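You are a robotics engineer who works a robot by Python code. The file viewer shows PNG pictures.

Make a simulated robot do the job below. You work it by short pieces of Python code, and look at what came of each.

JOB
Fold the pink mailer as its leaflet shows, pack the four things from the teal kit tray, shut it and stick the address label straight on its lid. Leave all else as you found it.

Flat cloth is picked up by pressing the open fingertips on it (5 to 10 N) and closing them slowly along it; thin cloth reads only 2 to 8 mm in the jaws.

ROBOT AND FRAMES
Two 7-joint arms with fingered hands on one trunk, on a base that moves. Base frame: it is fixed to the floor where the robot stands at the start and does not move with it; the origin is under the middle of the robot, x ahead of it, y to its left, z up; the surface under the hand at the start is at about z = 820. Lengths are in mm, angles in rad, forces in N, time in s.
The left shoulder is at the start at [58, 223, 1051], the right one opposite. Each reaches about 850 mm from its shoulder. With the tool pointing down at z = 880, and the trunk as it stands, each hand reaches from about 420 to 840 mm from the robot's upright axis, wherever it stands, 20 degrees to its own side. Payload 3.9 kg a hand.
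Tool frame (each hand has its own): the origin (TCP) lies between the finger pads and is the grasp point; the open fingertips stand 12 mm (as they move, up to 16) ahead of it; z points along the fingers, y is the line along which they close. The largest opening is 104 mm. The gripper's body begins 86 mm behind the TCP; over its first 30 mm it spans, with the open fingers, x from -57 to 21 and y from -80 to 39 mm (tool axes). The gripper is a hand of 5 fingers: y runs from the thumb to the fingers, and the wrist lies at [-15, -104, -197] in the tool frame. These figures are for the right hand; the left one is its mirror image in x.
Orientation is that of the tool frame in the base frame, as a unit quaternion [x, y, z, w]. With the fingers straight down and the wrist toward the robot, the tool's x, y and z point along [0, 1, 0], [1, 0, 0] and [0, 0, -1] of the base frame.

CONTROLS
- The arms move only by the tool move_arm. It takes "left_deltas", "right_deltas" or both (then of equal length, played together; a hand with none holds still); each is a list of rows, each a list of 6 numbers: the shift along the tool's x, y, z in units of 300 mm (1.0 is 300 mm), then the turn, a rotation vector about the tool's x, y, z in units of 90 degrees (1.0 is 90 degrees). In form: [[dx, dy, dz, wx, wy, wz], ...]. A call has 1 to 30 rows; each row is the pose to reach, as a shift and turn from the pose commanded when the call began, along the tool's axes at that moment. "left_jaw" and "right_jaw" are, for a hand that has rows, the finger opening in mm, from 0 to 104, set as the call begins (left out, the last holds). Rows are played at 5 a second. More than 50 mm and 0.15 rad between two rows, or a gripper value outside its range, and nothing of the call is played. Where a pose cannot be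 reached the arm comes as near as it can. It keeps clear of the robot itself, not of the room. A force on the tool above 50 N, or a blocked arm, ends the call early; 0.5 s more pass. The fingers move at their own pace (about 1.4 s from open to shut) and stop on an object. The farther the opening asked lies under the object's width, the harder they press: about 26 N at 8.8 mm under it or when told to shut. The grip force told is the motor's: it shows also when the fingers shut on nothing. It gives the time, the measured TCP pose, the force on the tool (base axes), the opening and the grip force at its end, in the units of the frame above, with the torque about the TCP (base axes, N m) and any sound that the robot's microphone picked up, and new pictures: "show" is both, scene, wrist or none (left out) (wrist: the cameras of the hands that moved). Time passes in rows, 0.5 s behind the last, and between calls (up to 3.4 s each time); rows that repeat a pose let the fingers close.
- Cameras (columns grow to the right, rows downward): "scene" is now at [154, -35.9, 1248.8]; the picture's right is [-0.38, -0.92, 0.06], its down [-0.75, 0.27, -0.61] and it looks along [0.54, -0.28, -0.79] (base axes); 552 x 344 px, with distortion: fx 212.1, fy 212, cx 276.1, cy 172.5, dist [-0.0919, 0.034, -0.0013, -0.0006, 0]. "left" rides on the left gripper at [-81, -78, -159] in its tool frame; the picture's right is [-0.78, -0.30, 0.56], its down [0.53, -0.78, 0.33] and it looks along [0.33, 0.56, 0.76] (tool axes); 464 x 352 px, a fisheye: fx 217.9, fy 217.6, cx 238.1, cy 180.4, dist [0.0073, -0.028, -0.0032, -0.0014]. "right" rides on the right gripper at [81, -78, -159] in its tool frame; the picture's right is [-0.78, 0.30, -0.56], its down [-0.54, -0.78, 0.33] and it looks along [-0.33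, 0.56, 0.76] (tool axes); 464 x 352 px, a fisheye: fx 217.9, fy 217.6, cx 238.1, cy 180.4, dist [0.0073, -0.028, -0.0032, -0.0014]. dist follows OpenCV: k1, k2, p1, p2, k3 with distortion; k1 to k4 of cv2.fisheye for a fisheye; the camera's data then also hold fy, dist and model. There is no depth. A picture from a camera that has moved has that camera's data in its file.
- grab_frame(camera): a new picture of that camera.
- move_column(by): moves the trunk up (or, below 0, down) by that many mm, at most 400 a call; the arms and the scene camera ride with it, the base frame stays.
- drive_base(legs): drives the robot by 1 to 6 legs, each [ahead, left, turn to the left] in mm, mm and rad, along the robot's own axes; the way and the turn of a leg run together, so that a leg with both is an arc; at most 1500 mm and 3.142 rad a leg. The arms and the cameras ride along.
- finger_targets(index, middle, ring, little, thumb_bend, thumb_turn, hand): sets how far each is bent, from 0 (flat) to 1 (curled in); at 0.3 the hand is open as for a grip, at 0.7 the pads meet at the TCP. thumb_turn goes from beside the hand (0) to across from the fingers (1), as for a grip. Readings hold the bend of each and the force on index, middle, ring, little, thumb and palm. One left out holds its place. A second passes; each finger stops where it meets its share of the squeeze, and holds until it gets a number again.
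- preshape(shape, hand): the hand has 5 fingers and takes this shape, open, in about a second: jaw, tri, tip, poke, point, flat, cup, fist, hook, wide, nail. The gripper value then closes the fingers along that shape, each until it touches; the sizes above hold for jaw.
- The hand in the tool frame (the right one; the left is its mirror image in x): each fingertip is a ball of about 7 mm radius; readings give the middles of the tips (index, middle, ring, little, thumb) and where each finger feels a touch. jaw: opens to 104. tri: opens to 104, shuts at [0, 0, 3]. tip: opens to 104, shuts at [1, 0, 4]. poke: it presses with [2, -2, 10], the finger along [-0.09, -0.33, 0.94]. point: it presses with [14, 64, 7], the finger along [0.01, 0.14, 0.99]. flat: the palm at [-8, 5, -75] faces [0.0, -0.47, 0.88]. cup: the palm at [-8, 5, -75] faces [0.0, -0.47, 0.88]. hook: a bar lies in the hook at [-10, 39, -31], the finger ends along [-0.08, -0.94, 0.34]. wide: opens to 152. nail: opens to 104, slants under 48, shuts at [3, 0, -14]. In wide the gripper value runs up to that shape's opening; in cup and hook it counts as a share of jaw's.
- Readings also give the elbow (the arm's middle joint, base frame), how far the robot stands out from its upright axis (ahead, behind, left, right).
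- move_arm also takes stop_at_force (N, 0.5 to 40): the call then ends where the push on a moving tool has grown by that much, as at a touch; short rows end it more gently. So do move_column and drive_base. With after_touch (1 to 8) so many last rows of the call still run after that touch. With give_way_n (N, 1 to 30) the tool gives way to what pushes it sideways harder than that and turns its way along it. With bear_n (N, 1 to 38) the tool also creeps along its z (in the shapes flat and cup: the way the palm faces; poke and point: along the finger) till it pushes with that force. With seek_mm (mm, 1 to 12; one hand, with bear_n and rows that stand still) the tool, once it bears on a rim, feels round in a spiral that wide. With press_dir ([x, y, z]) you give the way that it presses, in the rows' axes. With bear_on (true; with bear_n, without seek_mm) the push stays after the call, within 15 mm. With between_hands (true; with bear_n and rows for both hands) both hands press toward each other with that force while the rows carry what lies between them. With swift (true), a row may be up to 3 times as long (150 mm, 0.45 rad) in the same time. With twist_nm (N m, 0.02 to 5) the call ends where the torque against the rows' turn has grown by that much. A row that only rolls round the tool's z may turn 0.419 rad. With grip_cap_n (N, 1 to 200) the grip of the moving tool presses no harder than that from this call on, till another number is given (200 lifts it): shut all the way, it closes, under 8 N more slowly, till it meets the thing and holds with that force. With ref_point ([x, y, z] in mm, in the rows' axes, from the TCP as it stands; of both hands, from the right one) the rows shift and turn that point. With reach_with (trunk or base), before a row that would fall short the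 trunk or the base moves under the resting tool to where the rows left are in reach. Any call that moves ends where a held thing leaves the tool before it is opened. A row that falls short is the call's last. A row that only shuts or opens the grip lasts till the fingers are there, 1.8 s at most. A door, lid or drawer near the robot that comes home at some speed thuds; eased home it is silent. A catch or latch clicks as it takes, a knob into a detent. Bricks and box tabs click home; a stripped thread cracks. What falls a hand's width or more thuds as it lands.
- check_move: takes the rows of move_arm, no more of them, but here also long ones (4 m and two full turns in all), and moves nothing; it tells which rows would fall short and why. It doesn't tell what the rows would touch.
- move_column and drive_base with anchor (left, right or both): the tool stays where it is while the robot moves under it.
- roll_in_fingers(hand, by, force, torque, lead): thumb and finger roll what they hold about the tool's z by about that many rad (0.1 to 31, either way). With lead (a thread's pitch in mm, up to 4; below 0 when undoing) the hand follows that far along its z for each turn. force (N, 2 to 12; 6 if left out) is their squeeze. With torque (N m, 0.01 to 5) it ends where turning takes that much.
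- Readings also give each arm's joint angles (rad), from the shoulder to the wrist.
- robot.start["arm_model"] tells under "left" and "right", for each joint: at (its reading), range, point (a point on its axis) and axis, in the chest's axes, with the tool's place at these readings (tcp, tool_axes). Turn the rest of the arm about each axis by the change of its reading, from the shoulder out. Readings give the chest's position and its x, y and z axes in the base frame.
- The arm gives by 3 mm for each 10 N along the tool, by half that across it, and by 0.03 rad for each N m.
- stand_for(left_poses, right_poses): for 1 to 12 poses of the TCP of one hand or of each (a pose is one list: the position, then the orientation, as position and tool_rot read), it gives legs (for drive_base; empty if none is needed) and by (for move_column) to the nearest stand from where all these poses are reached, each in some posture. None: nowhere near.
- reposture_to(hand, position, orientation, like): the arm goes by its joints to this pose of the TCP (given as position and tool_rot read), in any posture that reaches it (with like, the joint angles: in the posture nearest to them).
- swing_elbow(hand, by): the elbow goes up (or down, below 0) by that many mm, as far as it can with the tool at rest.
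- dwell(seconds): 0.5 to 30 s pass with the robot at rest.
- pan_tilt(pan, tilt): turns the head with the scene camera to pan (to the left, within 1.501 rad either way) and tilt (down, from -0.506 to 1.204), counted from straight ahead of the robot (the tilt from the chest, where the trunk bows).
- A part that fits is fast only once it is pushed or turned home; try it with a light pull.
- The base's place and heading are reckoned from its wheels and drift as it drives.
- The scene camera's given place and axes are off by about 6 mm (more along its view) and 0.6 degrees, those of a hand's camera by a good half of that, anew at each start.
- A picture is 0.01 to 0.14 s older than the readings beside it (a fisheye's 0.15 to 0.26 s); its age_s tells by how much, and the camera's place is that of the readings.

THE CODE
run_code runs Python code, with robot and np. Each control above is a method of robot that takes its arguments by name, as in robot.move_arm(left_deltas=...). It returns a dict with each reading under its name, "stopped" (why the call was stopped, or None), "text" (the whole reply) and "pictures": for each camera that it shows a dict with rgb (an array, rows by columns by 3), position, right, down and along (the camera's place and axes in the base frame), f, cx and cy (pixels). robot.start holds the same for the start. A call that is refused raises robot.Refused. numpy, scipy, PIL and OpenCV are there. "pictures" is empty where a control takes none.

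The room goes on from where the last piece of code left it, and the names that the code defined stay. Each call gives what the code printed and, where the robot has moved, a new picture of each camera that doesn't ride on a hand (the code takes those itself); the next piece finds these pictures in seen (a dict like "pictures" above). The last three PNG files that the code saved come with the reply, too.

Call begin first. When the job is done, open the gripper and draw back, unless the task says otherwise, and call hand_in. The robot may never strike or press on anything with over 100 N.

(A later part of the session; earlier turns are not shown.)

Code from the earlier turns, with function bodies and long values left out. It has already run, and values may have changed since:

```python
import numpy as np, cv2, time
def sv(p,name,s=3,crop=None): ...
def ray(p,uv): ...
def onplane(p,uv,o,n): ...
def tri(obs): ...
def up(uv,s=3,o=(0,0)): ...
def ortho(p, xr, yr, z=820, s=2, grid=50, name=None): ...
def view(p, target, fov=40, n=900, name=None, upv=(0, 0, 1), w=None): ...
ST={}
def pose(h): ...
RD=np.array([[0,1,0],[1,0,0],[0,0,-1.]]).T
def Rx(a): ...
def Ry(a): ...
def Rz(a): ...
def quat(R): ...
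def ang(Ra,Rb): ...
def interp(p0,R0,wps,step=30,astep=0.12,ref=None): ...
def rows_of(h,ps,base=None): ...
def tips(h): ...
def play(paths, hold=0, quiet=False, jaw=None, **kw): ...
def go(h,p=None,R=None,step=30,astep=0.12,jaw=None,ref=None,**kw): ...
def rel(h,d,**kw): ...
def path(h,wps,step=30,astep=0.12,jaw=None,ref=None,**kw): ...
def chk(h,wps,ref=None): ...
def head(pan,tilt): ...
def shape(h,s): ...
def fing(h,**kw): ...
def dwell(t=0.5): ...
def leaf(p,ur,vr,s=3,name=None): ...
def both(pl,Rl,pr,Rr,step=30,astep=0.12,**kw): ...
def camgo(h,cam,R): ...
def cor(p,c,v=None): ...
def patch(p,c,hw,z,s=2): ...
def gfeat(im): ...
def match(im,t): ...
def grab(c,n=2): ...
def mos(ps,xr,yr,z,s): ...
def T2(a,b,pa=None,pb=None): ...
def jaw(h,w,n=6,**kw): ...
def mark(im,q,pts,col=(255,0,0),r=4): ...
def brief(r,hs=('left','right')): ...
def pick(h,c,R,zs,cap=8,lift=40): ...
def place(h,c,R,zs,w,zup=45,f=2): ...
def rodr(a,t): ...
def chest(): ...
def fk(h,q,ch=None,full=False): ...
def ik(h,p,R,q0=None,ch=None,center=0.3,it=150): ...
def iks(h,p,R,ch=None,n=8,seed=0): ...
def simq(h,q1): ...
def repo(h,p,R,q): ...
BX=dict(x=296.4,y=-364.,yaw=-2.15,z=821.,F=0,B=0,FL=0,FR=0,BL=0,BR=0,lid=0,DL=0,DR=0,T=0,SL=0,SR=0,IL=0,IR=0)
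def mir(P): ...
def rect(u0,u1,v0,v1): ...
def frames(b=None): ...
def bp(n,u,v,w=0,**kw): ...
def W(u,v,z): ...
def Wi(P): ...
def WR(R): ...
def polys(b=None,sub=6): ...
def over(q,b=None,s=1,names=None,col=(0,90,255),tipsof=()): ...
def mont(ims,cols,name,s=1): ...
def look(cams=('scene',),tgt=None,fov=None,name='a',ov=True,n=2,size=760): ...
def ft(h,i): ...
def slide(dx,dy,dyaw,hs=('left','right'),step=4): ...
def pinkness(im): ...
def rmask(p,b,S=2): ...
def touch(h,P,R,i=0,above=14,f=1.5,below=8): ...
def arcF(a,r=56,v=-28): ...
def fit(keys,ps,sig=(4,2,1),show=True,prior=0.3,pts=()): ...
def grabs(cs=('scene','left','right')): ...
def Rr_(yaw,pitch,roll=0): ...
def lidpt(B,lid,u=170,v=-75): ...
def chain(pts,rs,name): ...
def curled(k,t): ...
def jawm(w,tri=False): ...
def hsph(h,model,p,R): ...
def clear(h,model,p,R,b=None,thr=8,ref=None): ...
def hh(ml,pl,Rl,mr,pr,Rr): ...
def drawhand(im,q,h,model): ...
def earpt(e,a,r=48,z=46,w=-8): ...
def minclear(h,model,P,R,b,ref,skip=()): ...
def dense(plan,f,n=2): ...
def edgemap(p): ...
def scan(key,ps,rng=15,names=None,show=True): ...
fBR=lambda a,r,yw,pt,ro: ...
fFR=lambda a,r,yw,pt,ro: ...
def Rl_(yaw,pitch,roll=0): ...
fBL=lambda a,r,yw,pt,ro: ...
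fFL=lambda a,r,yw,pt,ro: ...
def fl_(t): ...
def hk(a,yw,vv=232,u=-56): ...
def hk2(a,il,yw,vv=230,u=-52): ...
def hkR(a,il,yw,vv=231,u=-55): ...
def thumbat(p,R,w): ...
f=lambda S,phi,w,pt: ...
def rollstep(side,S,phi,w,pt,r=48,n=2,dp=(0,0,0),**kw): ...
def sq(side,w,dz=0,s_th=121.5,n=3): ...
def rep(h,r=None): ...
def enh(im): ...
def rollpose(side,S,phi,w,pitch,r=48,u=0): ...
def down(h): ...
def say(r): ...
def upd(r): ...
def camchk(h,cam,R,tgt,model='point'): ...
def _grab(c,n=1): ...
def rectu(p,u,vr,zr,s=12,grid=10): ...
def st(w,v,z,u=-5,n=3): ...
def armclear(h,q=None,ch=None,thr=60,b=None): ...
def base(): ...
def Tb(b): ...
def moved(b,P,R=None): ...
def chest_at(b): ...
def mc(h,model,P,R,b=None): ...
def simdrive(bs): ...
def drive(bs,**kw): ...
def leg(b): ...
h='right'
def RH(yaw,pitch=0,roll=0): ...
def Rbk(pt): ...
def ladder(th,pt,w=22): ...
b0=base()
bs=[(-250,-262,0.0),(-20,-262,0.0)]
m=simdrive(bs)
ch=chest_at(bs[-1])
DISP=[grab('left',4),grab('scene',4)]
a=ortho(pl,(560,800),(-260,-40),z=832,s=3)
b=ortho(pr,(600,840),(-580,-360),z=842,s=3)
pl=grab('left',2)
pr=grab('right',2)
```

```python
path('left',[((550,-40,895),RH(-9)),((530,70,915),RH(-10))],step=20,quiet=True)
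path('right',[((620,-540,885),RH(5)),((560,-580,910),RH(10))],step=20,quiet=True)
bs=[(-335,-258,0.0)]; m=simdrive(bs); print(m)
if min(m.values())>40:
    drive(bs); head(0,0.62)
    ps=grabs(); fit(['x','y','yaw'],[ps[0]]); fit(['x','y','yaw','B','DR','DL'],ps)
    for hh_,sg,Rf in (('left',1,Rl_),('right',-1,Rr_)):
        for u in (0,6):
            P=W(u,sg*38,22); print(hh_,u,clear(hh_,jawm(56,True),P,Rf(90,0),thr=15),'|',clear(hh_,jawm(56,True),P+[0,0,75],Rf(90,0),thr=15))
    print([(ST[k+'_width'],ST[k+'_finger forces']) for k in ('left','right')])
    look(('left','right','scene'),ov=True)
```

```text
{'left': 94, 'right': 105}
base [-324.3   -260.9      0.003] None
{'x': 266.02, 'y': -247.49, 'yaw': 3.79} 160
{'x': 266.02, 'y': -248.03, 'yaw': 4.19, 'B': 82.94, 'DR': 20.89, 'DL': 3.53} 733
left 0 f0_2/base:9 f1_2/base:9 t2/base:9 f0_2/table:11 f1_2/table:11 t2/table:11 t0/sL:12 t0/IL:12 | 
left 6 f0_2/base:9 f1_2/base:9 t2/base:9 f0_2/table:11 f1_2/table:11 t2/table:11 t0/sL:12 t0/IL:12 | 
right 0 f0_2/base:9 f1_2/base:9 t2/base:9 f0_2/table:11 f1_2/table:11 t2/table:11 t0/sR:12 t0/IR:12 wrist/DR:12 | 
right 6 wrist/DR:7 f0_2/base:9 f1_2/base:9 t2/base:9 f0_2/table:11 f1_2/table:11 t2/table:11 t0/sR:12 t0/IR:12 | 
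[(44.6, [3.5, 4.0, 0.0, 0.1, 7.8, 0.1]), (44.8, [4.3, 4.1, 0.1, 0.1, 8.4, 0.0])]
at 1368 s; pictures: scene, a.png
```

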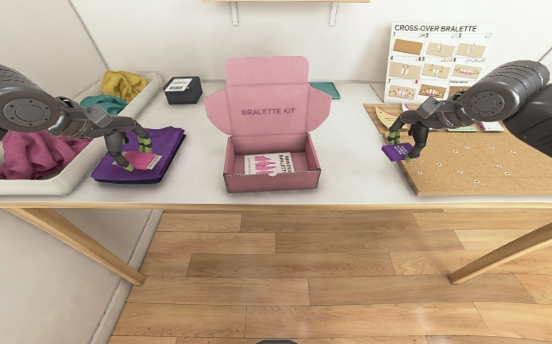

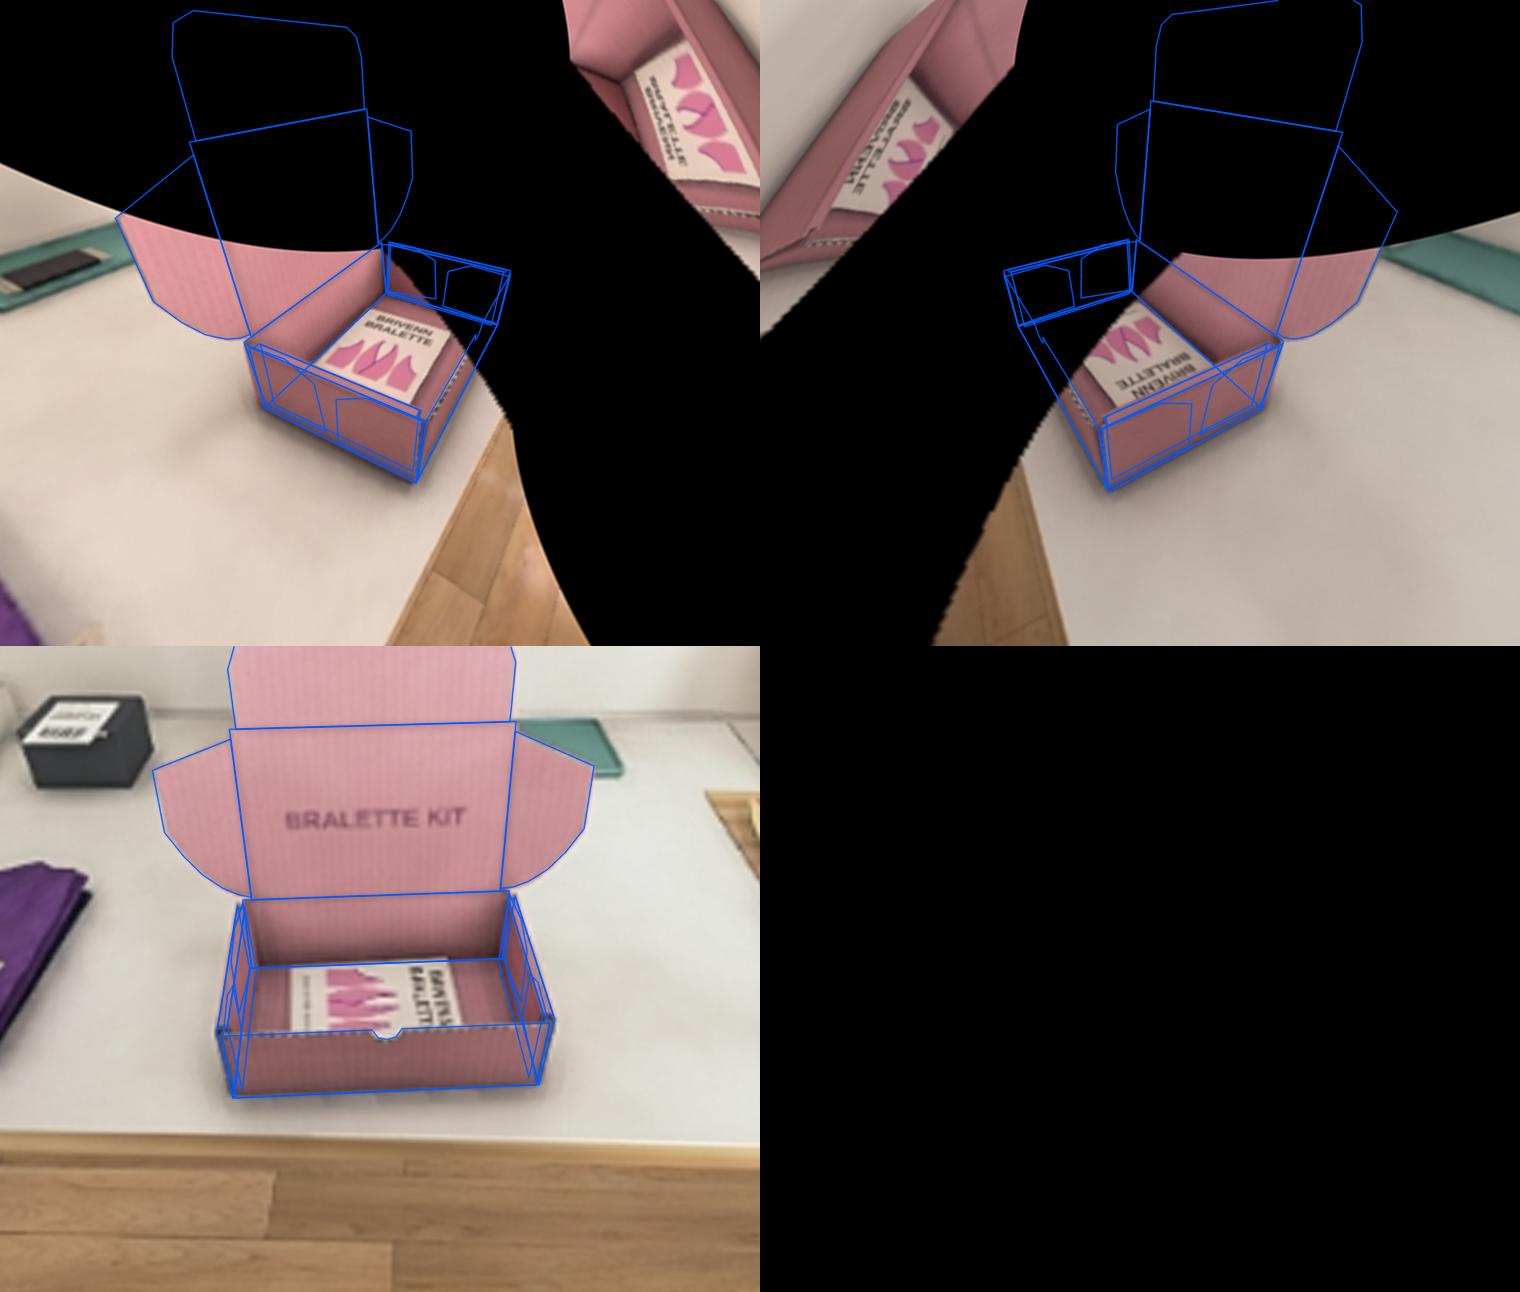

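```python
for hh_,sg,Rf,u,v in (('left',1,Rl_,6,41),('right',-1,Rr_,2,-35)):
    R=Rf(90,0)
    wps=[(W(-30,sg*230,115),Rf(40,0)),(W(-10,sg*120,115),Rf(85,0)),(W(u,v,112),R),(W(u,v,60),R)]
    print([clear(hh_,jawm(56,True),a,b,thr=10) for a,b in wps], chk(hh_,wps)[:60])
    r=path(hh_,wps,step=20,astep=0.1,quiet=True)
    if r['stopped']: break
    place(hh_,W(u,v,0)[:2],R,831,57,zup=40,f=1.5)
    path(hh_,[(W(u-5,v,115),R),(W(-50,sg*200,160),Rf(55,0))],quiet=True)
look(('left','right','scene'),tgt=W(0,0,20),fov={'left':50,'right':50,'scene':35},ov=False)
```

```text
['', '', '', ''] every row is in reach
left fingertips at the last pose, as n
L p=[ 270.7 -207.2  842.6] F=[-0.5  0.2  0.8] w=45.1 ff=[3.8, 3.9, 0.0, 0.0, 7.9, 0.0] |  STOP stopped in row 7 (left hand): the force on the tool changed by as much ['left_touch: [[-8.5, 25.3, 3.7], [7.6, 25.0, 3.9], -, -, [0.0, -24.8, 3.5]]', 'right_touch: [[8.6, 23.9, 3.9], [-8.0, 22.7, 2.7], -, -, [0.2, -27.2, 3.2]]']
L p=[ 270.  -206.1  881.6] F=[ 0.2  0.2 -0.4] w=57.0 ff=[0.1, 0.1, 0.1, 0.1, 0.1, 0.0] |   ['right_touch: [[9.3, 23.4, 3.4], [-9.4, 22.9, 4.5], -, -, [1.4, -26.7, 3.2]]']
['', '', '', ''] every row is in reach
right fingertips at the last pose, as 
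R p=[ 270.8 -283.1  842. ] F=[0.5 0.  0.9] w=44.9 ff=[4.9, 3.7, 0.0, 0.1, 8.4, 0.1] |  STOP stopped in row 9 (right hand): the force on the tool changed by as muc ['right_touch: [[8.2, 24.4, 4.0], [-9.4, 23.1, 3.9], -, -, [1.0, -26.0, 2.7]]']
R p=[ 270.1 -281.6  882.6] F=[-0.2  1.1 -0.8] w=56.4 ff=[0.0, 0.0, 0.0, 0.0, 0.0, 0.0] |
at 1397 s; pictures: scene, a.png
```

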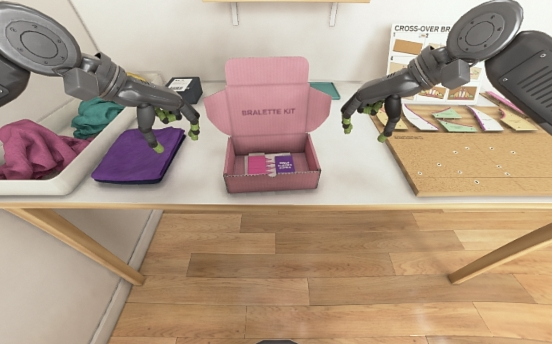

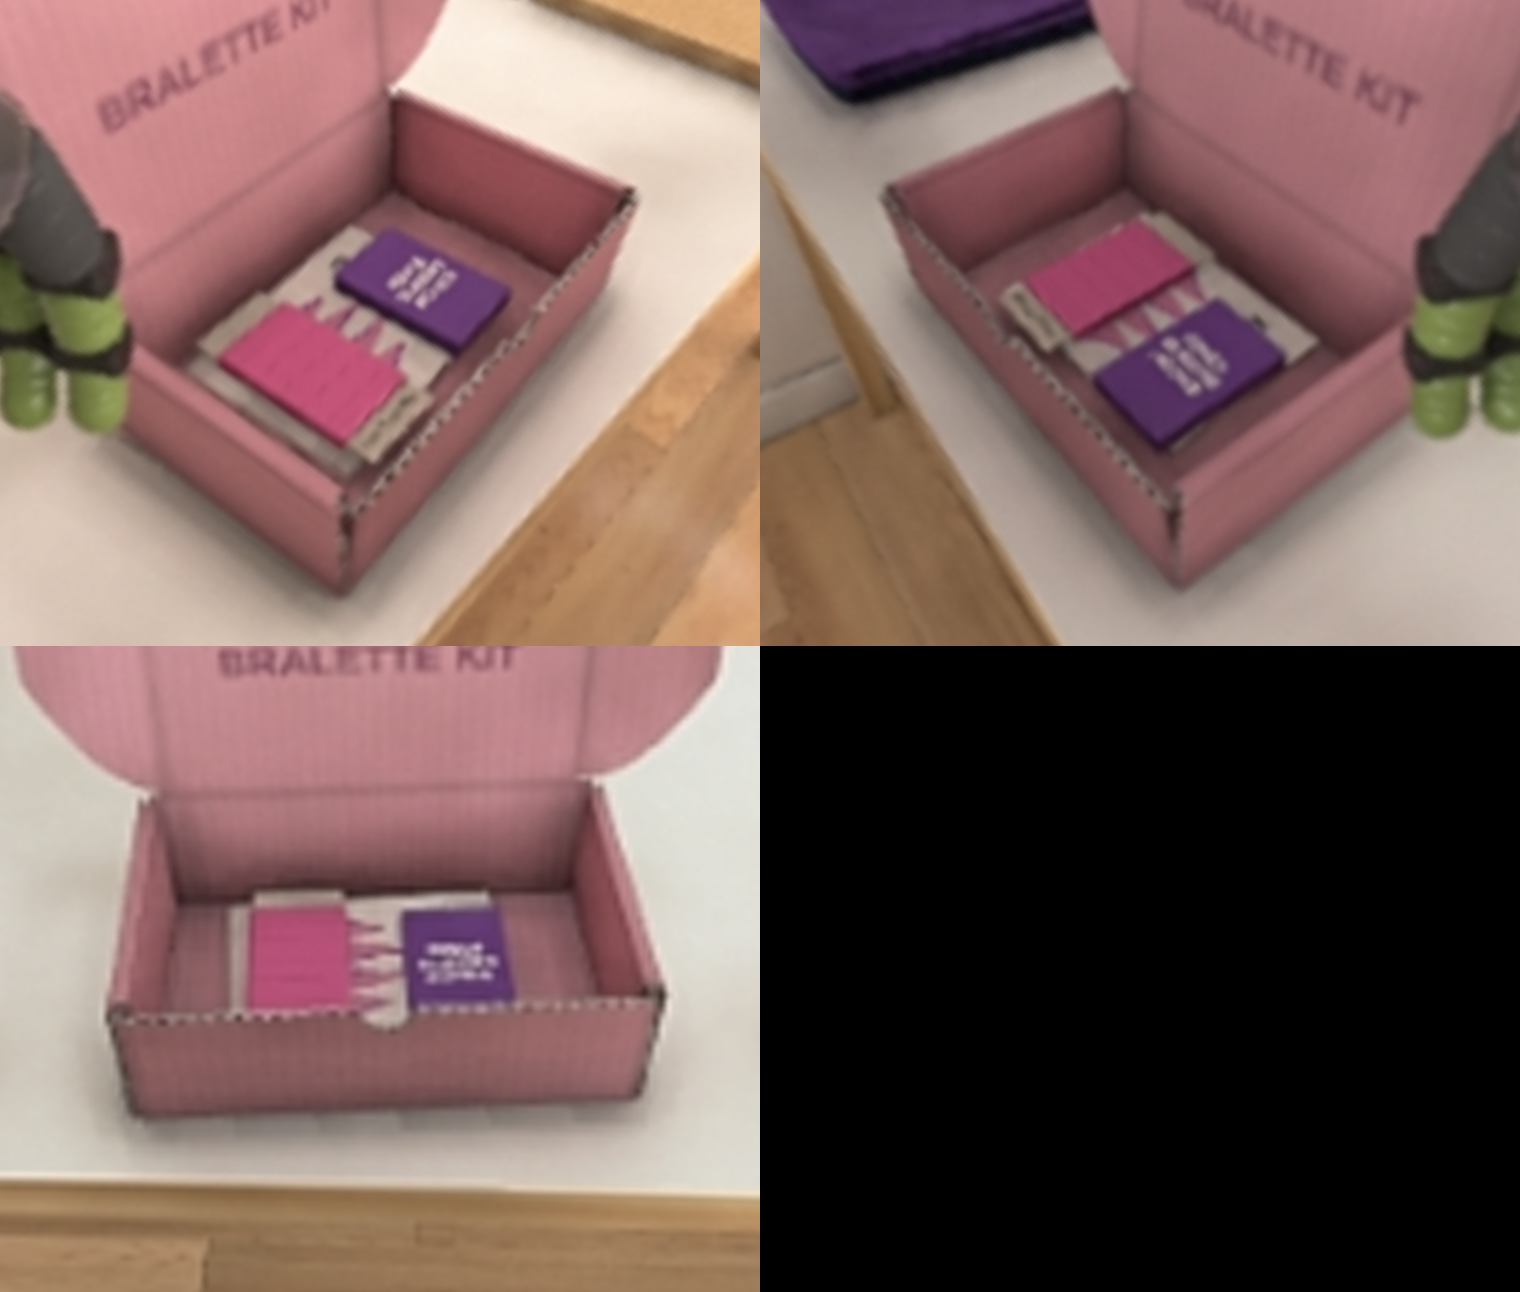

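```python
b0=base()
go('right',(b0[0]+520,b0[1]-430,985),RH(0),quiet=True)
go('left',(b0[0]+540,b0[1]+370,985),RH(-10),jaw=78,quiet=True)
for bs in ([(-220,-150,-0.15),(-35,-130,-0.33)],):
    m=simdrive(bs); print(m,np.round(moved(bs[-1],pose('left')[0])),np.round(moved(bs[-1],pose('right')[0])))
    ch=chest_at(bs[-1])
    for hh_,P,R in [('left',(733,-147,835),RH(2)),('left',(700,-110,875),RH(0))]:
        q,e_,mg=ik(hh_,np.array(P,float),R,ch=ch); print(hh_,P,round(e_,1),round(mg,2),armclear(hh_,q,ch))
if min(m.values())>40:
    drive(bs); head(0.33,0.6)
    ps=grabs(); fit(['x','y','yaw'],[ps[0]])
    print(pose('left')[0],pose('right')[0])
```

```text
{'left': 167, 'right': 232} [596.  43. 986.] [ 316. -704.  985.]
left (733, -147, 835) 0.0 0.75 ((98, 'upper/DL'), array([ 420.,   84., 1014.]), array([ 628., -136., 1032.]))
left (700, -110, 875) 0.0 0.69 ((142, 'upper/DL'), array([ 411.,  144., 1043.]), array([ 596.,  -95., 1072.]))
base [-221.1   -149.6     -0.148] None
base [ -41.6   -134.2     -0.336] None
{'x': 264.1, 'y': -249.14, 'yaw': 3.91} 846
[592.6  36.6 985.4] [ 309.  -712.3  985.7]
at 1407 s; pictures: scene
```

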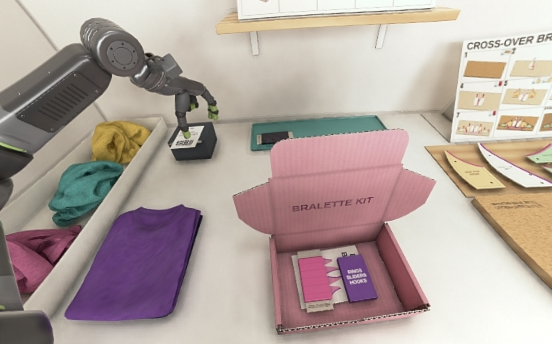

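```python
h='left'
go(h,(640,190,965),RH(0),quiet=True); L1=grab('left',5)
go(h,(560,170,935),RH(-15,35),quiet=True); L2=grab('left',5); L0=grab('scene',4)
q1=view(L1,(700,100,895),fov=50,n=800,w=900); q2=view(L2,(700,100,885),fov=45,n=800,w=900)
mont([q1['rgb'],q2['rgb']],2,'a'); print(L1['position'],L2['position'])
```

```text
off target left [ 0.7 -2.5 -3.5] 0.008
[ 559.002  107.329 1122.768] [ 387.165  128.987 1012.73 ]
at 1411 s; pictures: scene, a.png
```

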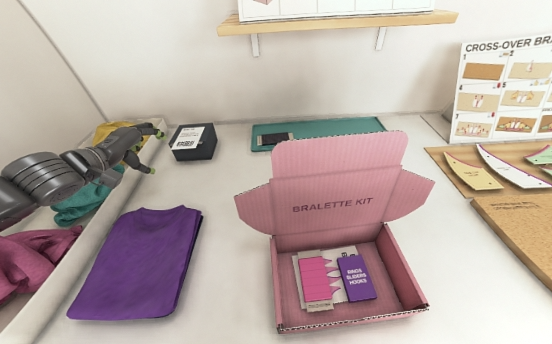

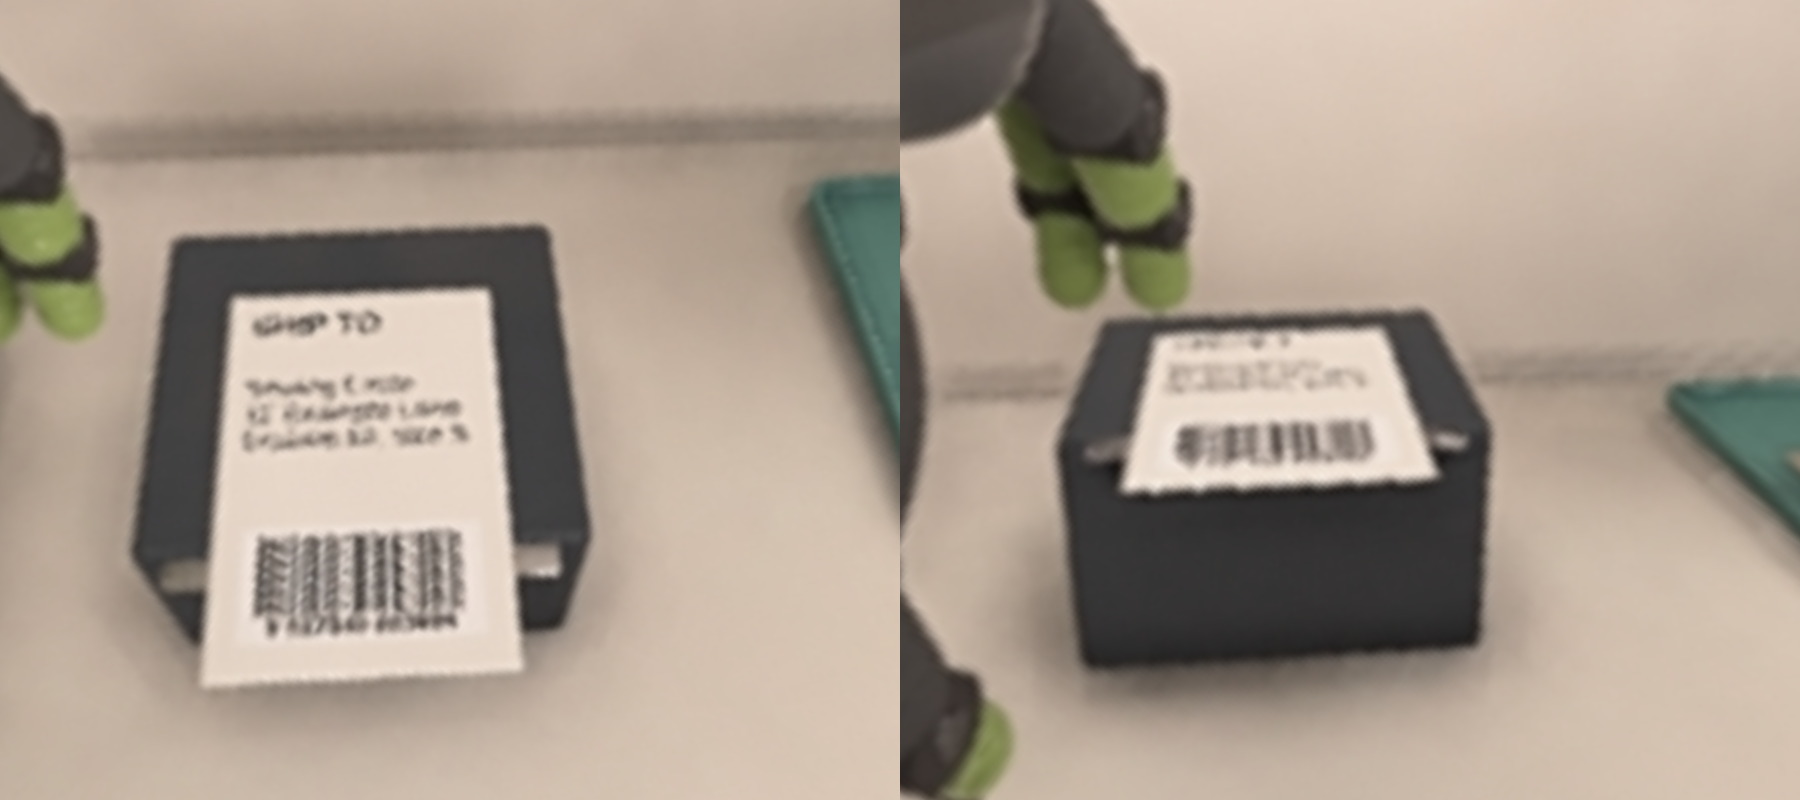

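```python
pts={'FL':((201,688),(1119,494)),'FR':((524,670),(1441,480)),'BL':((231,296),(1155,333)),'BR':((491,288),(1383,327)),'dFL':((133,553),(1059,446)),'dFR':((592,530),(1493,430)),'dBL':((173,238),(1105,319)),'dBR':((548,225),(1426,309)),'barL':((160,588),(1084,461)),'barR':((560,574),(1468,447)),'botR':((562,628),(1480,645))}
LB={}
for k,(a,b) in pts.items():
    X,e_=tri([(q1,a),(q2,(b[0]-900,b[1]))]); LB[k]=X; print(k,np.round(X,1),e_)
path(h,[((560,60,945),RH(-10,10)),((570,-70,905),RH(0)),((690,-100,875),RH(0))],quiet=True); print(armclear(h))
pl=grab('left',4); sv(ortho(pl,(640,840),(-260,-40),z=836,s=3),'a',1)
```

```text
FL [624.1 162.7 893.8] [0.08, 0.08]
FR [624.2  85.4 893.9] [3.72, 3.6]
BL [738.9 162.6 896. ] [1.12, 0.98]
BR [737.9  85.5 896.1] [1.07, 0.93]
dFL [660.5 183.2 890.8] [2.35, 2.2]
dFR [660.9  64.1 890.4] [2.75, 2.56]
dBL [764.9 182.6 893.3] [1.94, 1.67]
dBR [763.8  66.  893.9] [0.53, 0.45]
barL [650.7 175.3 890.6] [2.44, 2.32]
barR [648.9  73.8 891. ] [3.52, 3.32]
botR [657.8  65.4 821.1] [2.56, 2.72]
  off target left [2.9 3.2 1.5] 0.005
((153, 'upper/DL'), array([ 405.,  161., 1048.]), array([ 588.,  -79., 1073.]))
at 1414 s; pictures: scene, a.png
```

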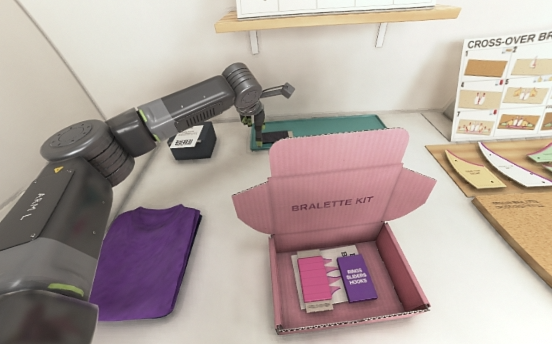

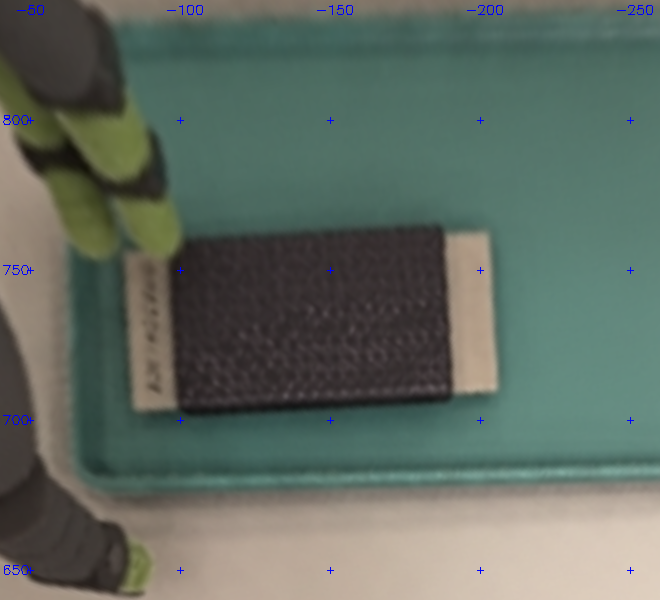

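```python
jaw(h,68,3)
pick('left',(734.5,-144),RH(2.8),826,cap=8,lift=25)
r=dwell(2); print(ST[h+'_width'],ST[h+'_finger forces'],r.get(h+'_touch'))
pl=grab('left',2); sv(view(pl,pose('left')[0],fov=70,n=600,w=800)['rgb'],'a',1)
```

```text
L p=[ 734.6 -145.   837.3] F=[ 0.9  0.6 -0.3] w=68.3 ff=[0.0, 0.0, 0.0, 0.0, 1.0, 0.0] |  STOP stopped in row 7 (left hand): the force on the tool changed by as much ['left_touch: [-, -, -, -, [-4.2, -49.5, 5.9]]']
L p=[ 734.4 -144.7  837.6] F=[ 0.4 -0.1  0.8] w=53.4 ff=[3.9, 4.0, 0.0, 0.0, 7.8, 0.1] |   ['left_mean force: [0.27, -0.04, 0.46]', 'left_touch: [[-9.2, 29.0, 4.0], [9.0, 29.3, 3.9], -, -, [0.5, -29.2, 2.9]]', 'right_mean force: [0.13, 0.02, 0.09]']
[[-8.6, 34.1, 3.6], [8.6, 34.4, 3.7], [24.7, -4.8, -65.0], [37.8, -6.1, -71.2], [0.9, -33.7, 3.4]]
L p=[ 734.2 -144.2  862.3] F=[-0.7  0.1 -0.2] w=53.3 ff=[3.9, 3.8, 0.1, 0.0, 7.8, 0.1] |   ['left_touch: [[-9.8, 28.8, 4.2], [9.0, 29.4, 4.6], -, -, [0.3, -29.1, 2.4]]']
53.3 [3.9, 3.8, 0.0, 0.1, 7.8, 0.0] [[-8.6, 28.7, 3.8], [8.8, 29.5, 4.2], None, None, [0.5, -28.3, 2.9]]
at 1426 s; pictures: scene, a.png
```

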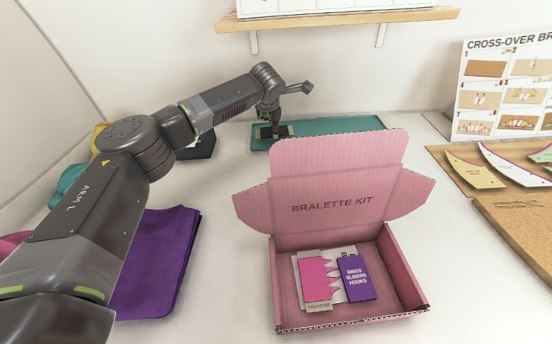

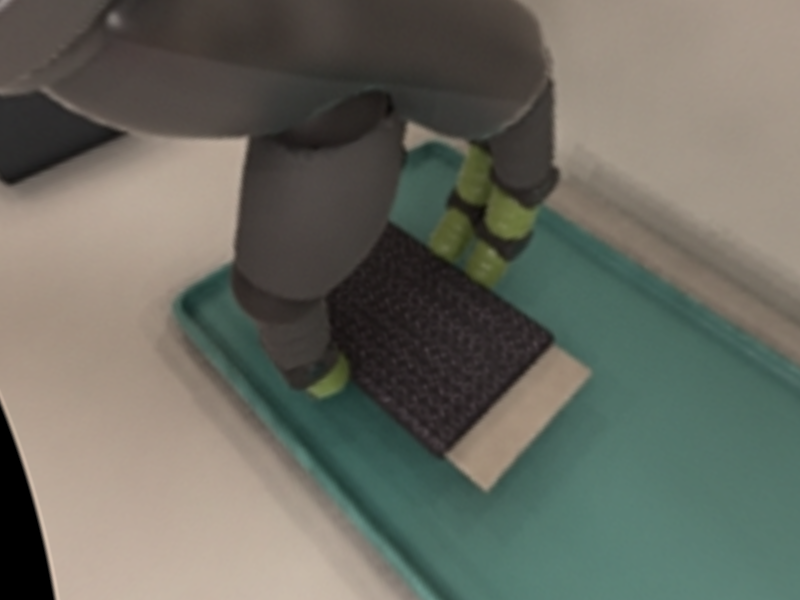

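```python
path(h,[((690,-125,875),RH(0)),((570,-70,890),RH(-10)),((545,10,915),RH(-20))],step=20,quiet=True)
bs=[(-220,-150,-0.15),(-335,-255,0.0)]; m=simdrive(bs); print(m,[np.round(moved(b,pose('left')[0])) for b in bs],[np.round(moved(b,pose('right')[0])) for b in bs])
if min(m.values())>40:
    drive(bs); head(0,0.62)
    go('right',W(-50,-220,160),Rr_(50,0),quiet=True)
    ps=grabs(); fit(['x','y','yaw'],[ps[0],ps[2]])
    R=Rl_(0,0)
    wps=[(W(-30,230,115),R),(W(-10,120,115),R),(W(5,3,112),R),(W(5,3,70),R)]
    print([clear(h,jawm(66,True),a,b,thr=10) for a,b in wps], [hh(jawm(66,True),a,b,jawm(57,True),*pose('right')) for a,b in wps], chk(h,wps)[:60])
    r=path(h,wps,step=20,astep=0.1,quiet=True)
    if not r['stopped']:
        place(h,W(5,3,0)[:2],R,843,66,zup=35,f=1.5)
        path(h,[(W(0,10,115),R),(W(-50,210,160),Rl_(50,0))],quiet=True)
    look(('left','right','scene'),tgt=W(0,0,20),fov={'left':50,'right':50,'scene':35},ov=False)
```

```text
off target left [ 2.   3.4 -0.9] 0.002
{'left': 86, 'right': 235} [array([331., 104., 914.]), array([172.,  78., 914.])] [array([ 231., -652.,  985.]), array([ 186., -684.,  985.])]
base [-219.7  -148.2    -0.15] None
base [-331.3   -256.2     -0.001] None
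{'x': 268.11, 'y': -250.27, 'yaw': 4.59} 531
['', '', '', ''] ['hands cam/palm:297', 'hands cam/palm:187', 'hands cam/palm:75', 'hands cam/palm:67'] every row is in reach
left fingertips at the last pose, as n
L p=[ 272.1 -246.9  854. ] F=[0.  0.9 0.9] w=53.0 ff=[4.0, 3.7, 0.0, 0.0, 7.5, 0.0] |  STOP stopped in row 10 (left hand): the force on the tool changed by as muc ['left_touch: [[-8.1, 29.2, 3.9], [9.0, 29.8, 3.8], -, -, [-0.4, -28.9, 3.1]]']
L p=[ 271.8 -245.8  894. ] F=[-0.2 -1.1  0.6] w=66.9 ff=[0.0, 0.0, 0.1, 0.0, 0.1, 0.0] |
at 1452 s; pictures: scene, a.png
```

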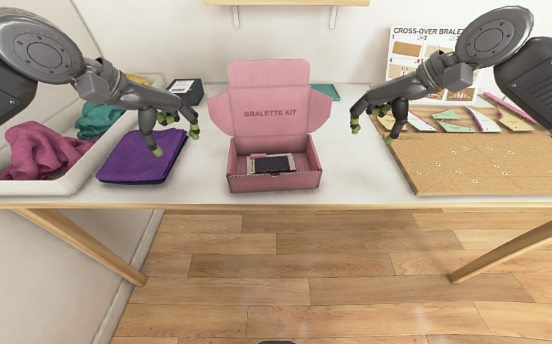

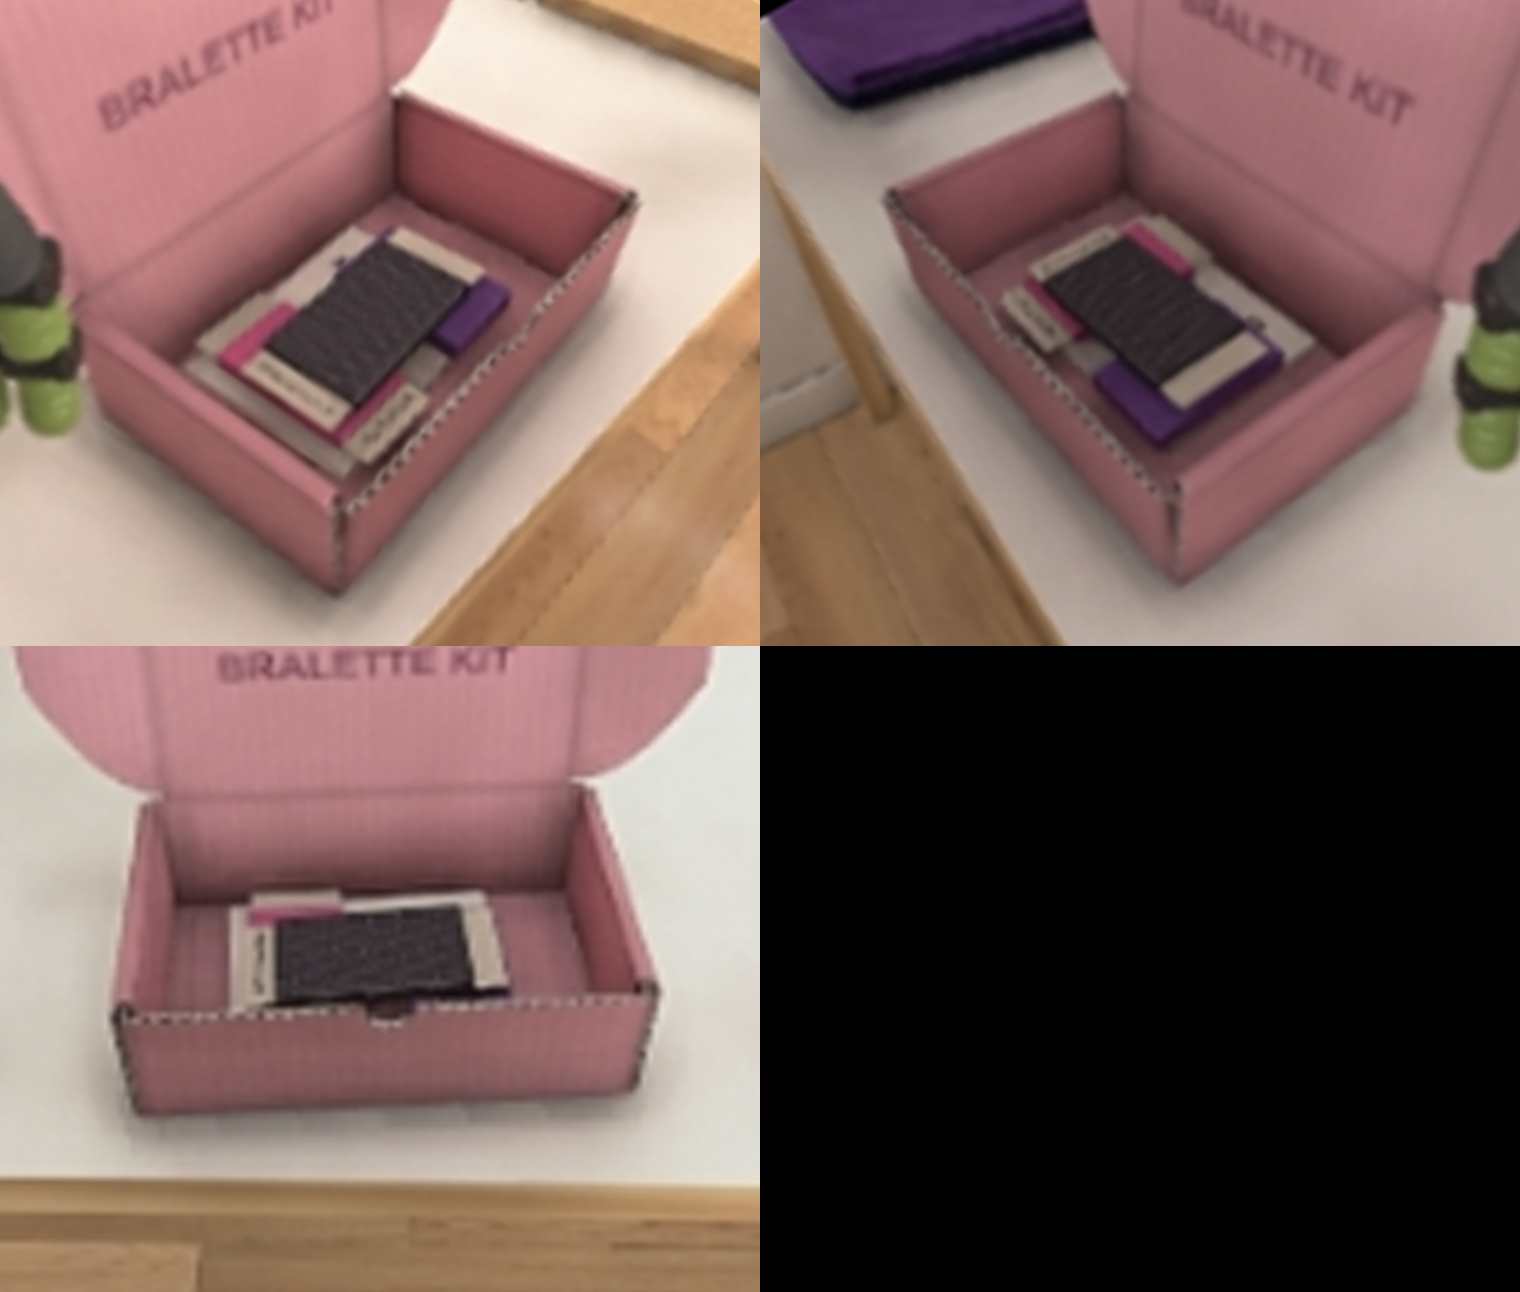

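```python
shape('left','point'); shape('right','point'); dwell(0.5)
ps=grabs(); fit(['x','y','yaw','B','DR','DL','T','lid'],ps)
FD=np.array([0.01,0.14,0.99])
IT={'right':np.array([14.,62.5,0.5]),'left':np.array([-14.,62.5,0.5])}
print(ST['left_fingertips'][0],ST['right_fingertips'][0])
def dpose(side,D,s=92,psi=10,pt=45):
    h='left' if side=='L' else 'right'; sg=1 if side=='L' else -1; n='D'+side
    R=(Rl_ if side=='L' else Rr_)(psi,pt); f=R@FD
    if D<=76:
        E=bp(n,139.5+s,sg*162,0,**{n:D}); nrm=Rz(BX['yaw'])@np.array([np.sin(np.radians(psi)),sg*np.cos(np.radians(psi)),0])
        tip=E+8.3*nrm+12*f
    else:
        tip=bp(n,139.5+s-7,sg*(103+49),-8.5,**{n:D})
    return tip-R@IT[h],R
Rh=Rl_(70,0); Ph=W(0,30,46)-Rh@IT['left']
print('hold',clear('left','point',Ph,Rh,thr=15),ik('left',Ph,Rh)[1:])
for D in (20,35,50,65,76,85,98):
    P,R=dpose('R',D); print(D,np.round(Wi(P+R@IT['right'])),clear('right','point',P,R,b={'DR':D},thr=8),'|',hh('point',Ph,Rh,'point',P,R),np.round(ik('right',P,R)[1:],2))
look(('left','right','scene'),ov=True)
```

```text
{'x': 267.7, 'y': -249.81, 'yaw': 4.34, 'B': 82.78, 'DR': 19.54, 'DL': 1.87, 'T': -0.21, 'lid': 2.38} 684
[-13.9, 63.2, 0.3] [14.1, 63.1, -0.2]
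hold t1/sL:8 t1/IL:8 t0/IL:8 t0/sL:8 f1_1/IL:9 f1_1/sL:9 t0/SL:9 f1_2/IL:10 f1_2/sL:10 f2_1/IL:11 f2_1/sL:11 t1/SL:12 f2_2/IL:12 f2_2/sL:13 f2_1/SL:13 f1_1/SL:13 t0/FL:13 f2_2/SL:14 f1_2/SL:14 f3_1/sL:14 f3_1/IL:14 t1/FL:15 (np.float64(7.057619450730233e-06), np.float64(0.8143847583103143))
20 [  79. -165.  155.] i2/DR:0 i1/DR:0 | hands i0/t1:193 [0.   0.57]
35 [  65. -158.  156.] i2/DR:0 i1/DR:0 | hands i0/t1:186 [0.   0.51]
50 [  54. -147.  157.] i2/DR:0 i1/DR:0 | hands i0/t1:175 [0.   0.46]
65 [  45. -134.  158.] i2/DR:0 i1/DR:0 | hands i0/t1:163 [0.   0.42]
76 [  42. -124.  158.] i2/DR:0 i1/DR:0 | hands i0/t1:153 [0.   0.41]
85 [  39. -116.  158.] i2/DR:1 i1/DR:2 | hands i0/t1:146 [0.  0.4]
98 [  38. -105.  158.] i2/DR:1 i1/DR:5 | hands i0/t1:136 [0.   0.39]
at 1455 s; pictures: scene, a.png
```

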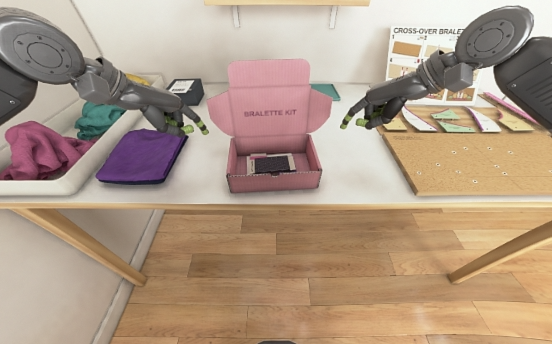

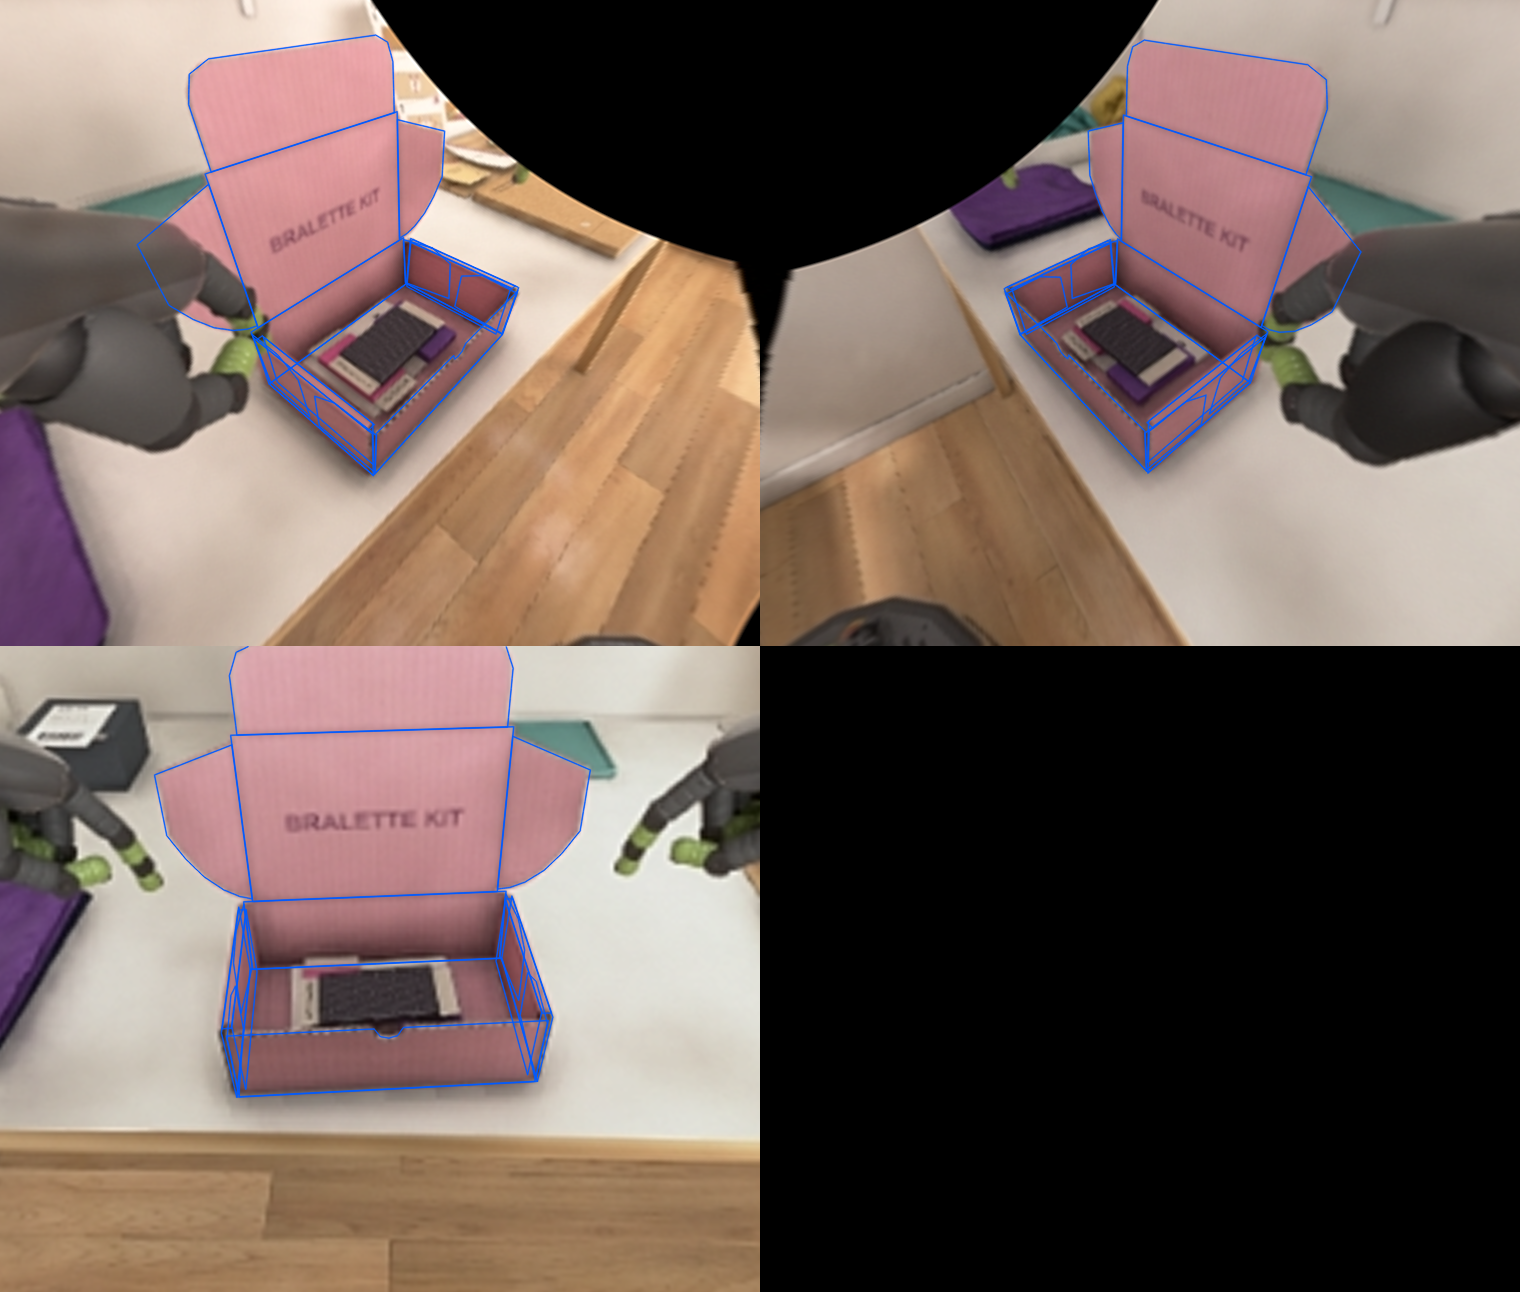

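```python
def holdbox(h,u,v,z,R,f=13):
    go(h,W(u,v,z+70),R,ref=IT[h],quiet=True); go(h,W(u,v,z+10),R,ref=IT[h],quiet=True,step=15)
    r=go(h,W(u,v,z-6),R,ref=IT[h],step=1.5,stop_at_force=2.5)
    r=play({h:[pose(h)]*8},bear_n=f,bear_on=True,press_dir=down(h),quiet=True); print('hold',np.round(Wi(tips(h)[0]),1),ST[h+'_force'])
holdbox('left',3,15,40,Rl_(70,0))
h='right'
P,R=dpose('R',20); off=Rz(BX['yaw'])@np.array([0,-1.,0])
path(h,[(P+off*45+[-40,0,10],R),(P+off*20,R),(P+off*6,R)],step=20,quiet=True)
for Ds in ((20,28,36,44),(52,60,68,76)):
    r=path(h,[dpose('R',D) for D in Ds],step=3,quiet=True); print(Ds[-1],np.round(Rz(-BX['yaw'])@ST[h+'_force'],1),r.get(h+'_touch'),np.round(Wi(tips(h)[0]),1))
    if r['stopped']: break
ps=grabs(); BX['DR']=76; fit(['x','y','yaw','lid','DR'],ps)
look(('left','right','scene'),tgt=W(50,-60,120),ov=True)
```

```text
L p=[ 256.8 -172.6  856.1] F=[ 0.  -0.1  0.5] w=0.0 ff=[0.4, 0.0, 0.0, 0.0, 0.1, 0.0] |   ['left_touch: [[-14.7, 63.7, 6.2], -, -, -, -]']
hold [ 2.8 13.4 34.7] [-2.9, 2.4, 12.6]
44 [ 0.2 -2.   0.6] [[17.5, 61.8, -5.9], None, None, None, None] [  59.1 -154.   159.2]
76 [-0.2 -2.4 -0.1] [[20.7, 61.0, -9.0], None, None, None, None] [  40.4 -123.6  160.2]
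{'x': 265.5, 'y': -247.9, 'yaw': 3.51, 'lid': 1.33, 'DR': 76.54} 1269
at 1472 s; pictures: scene, a.png
```

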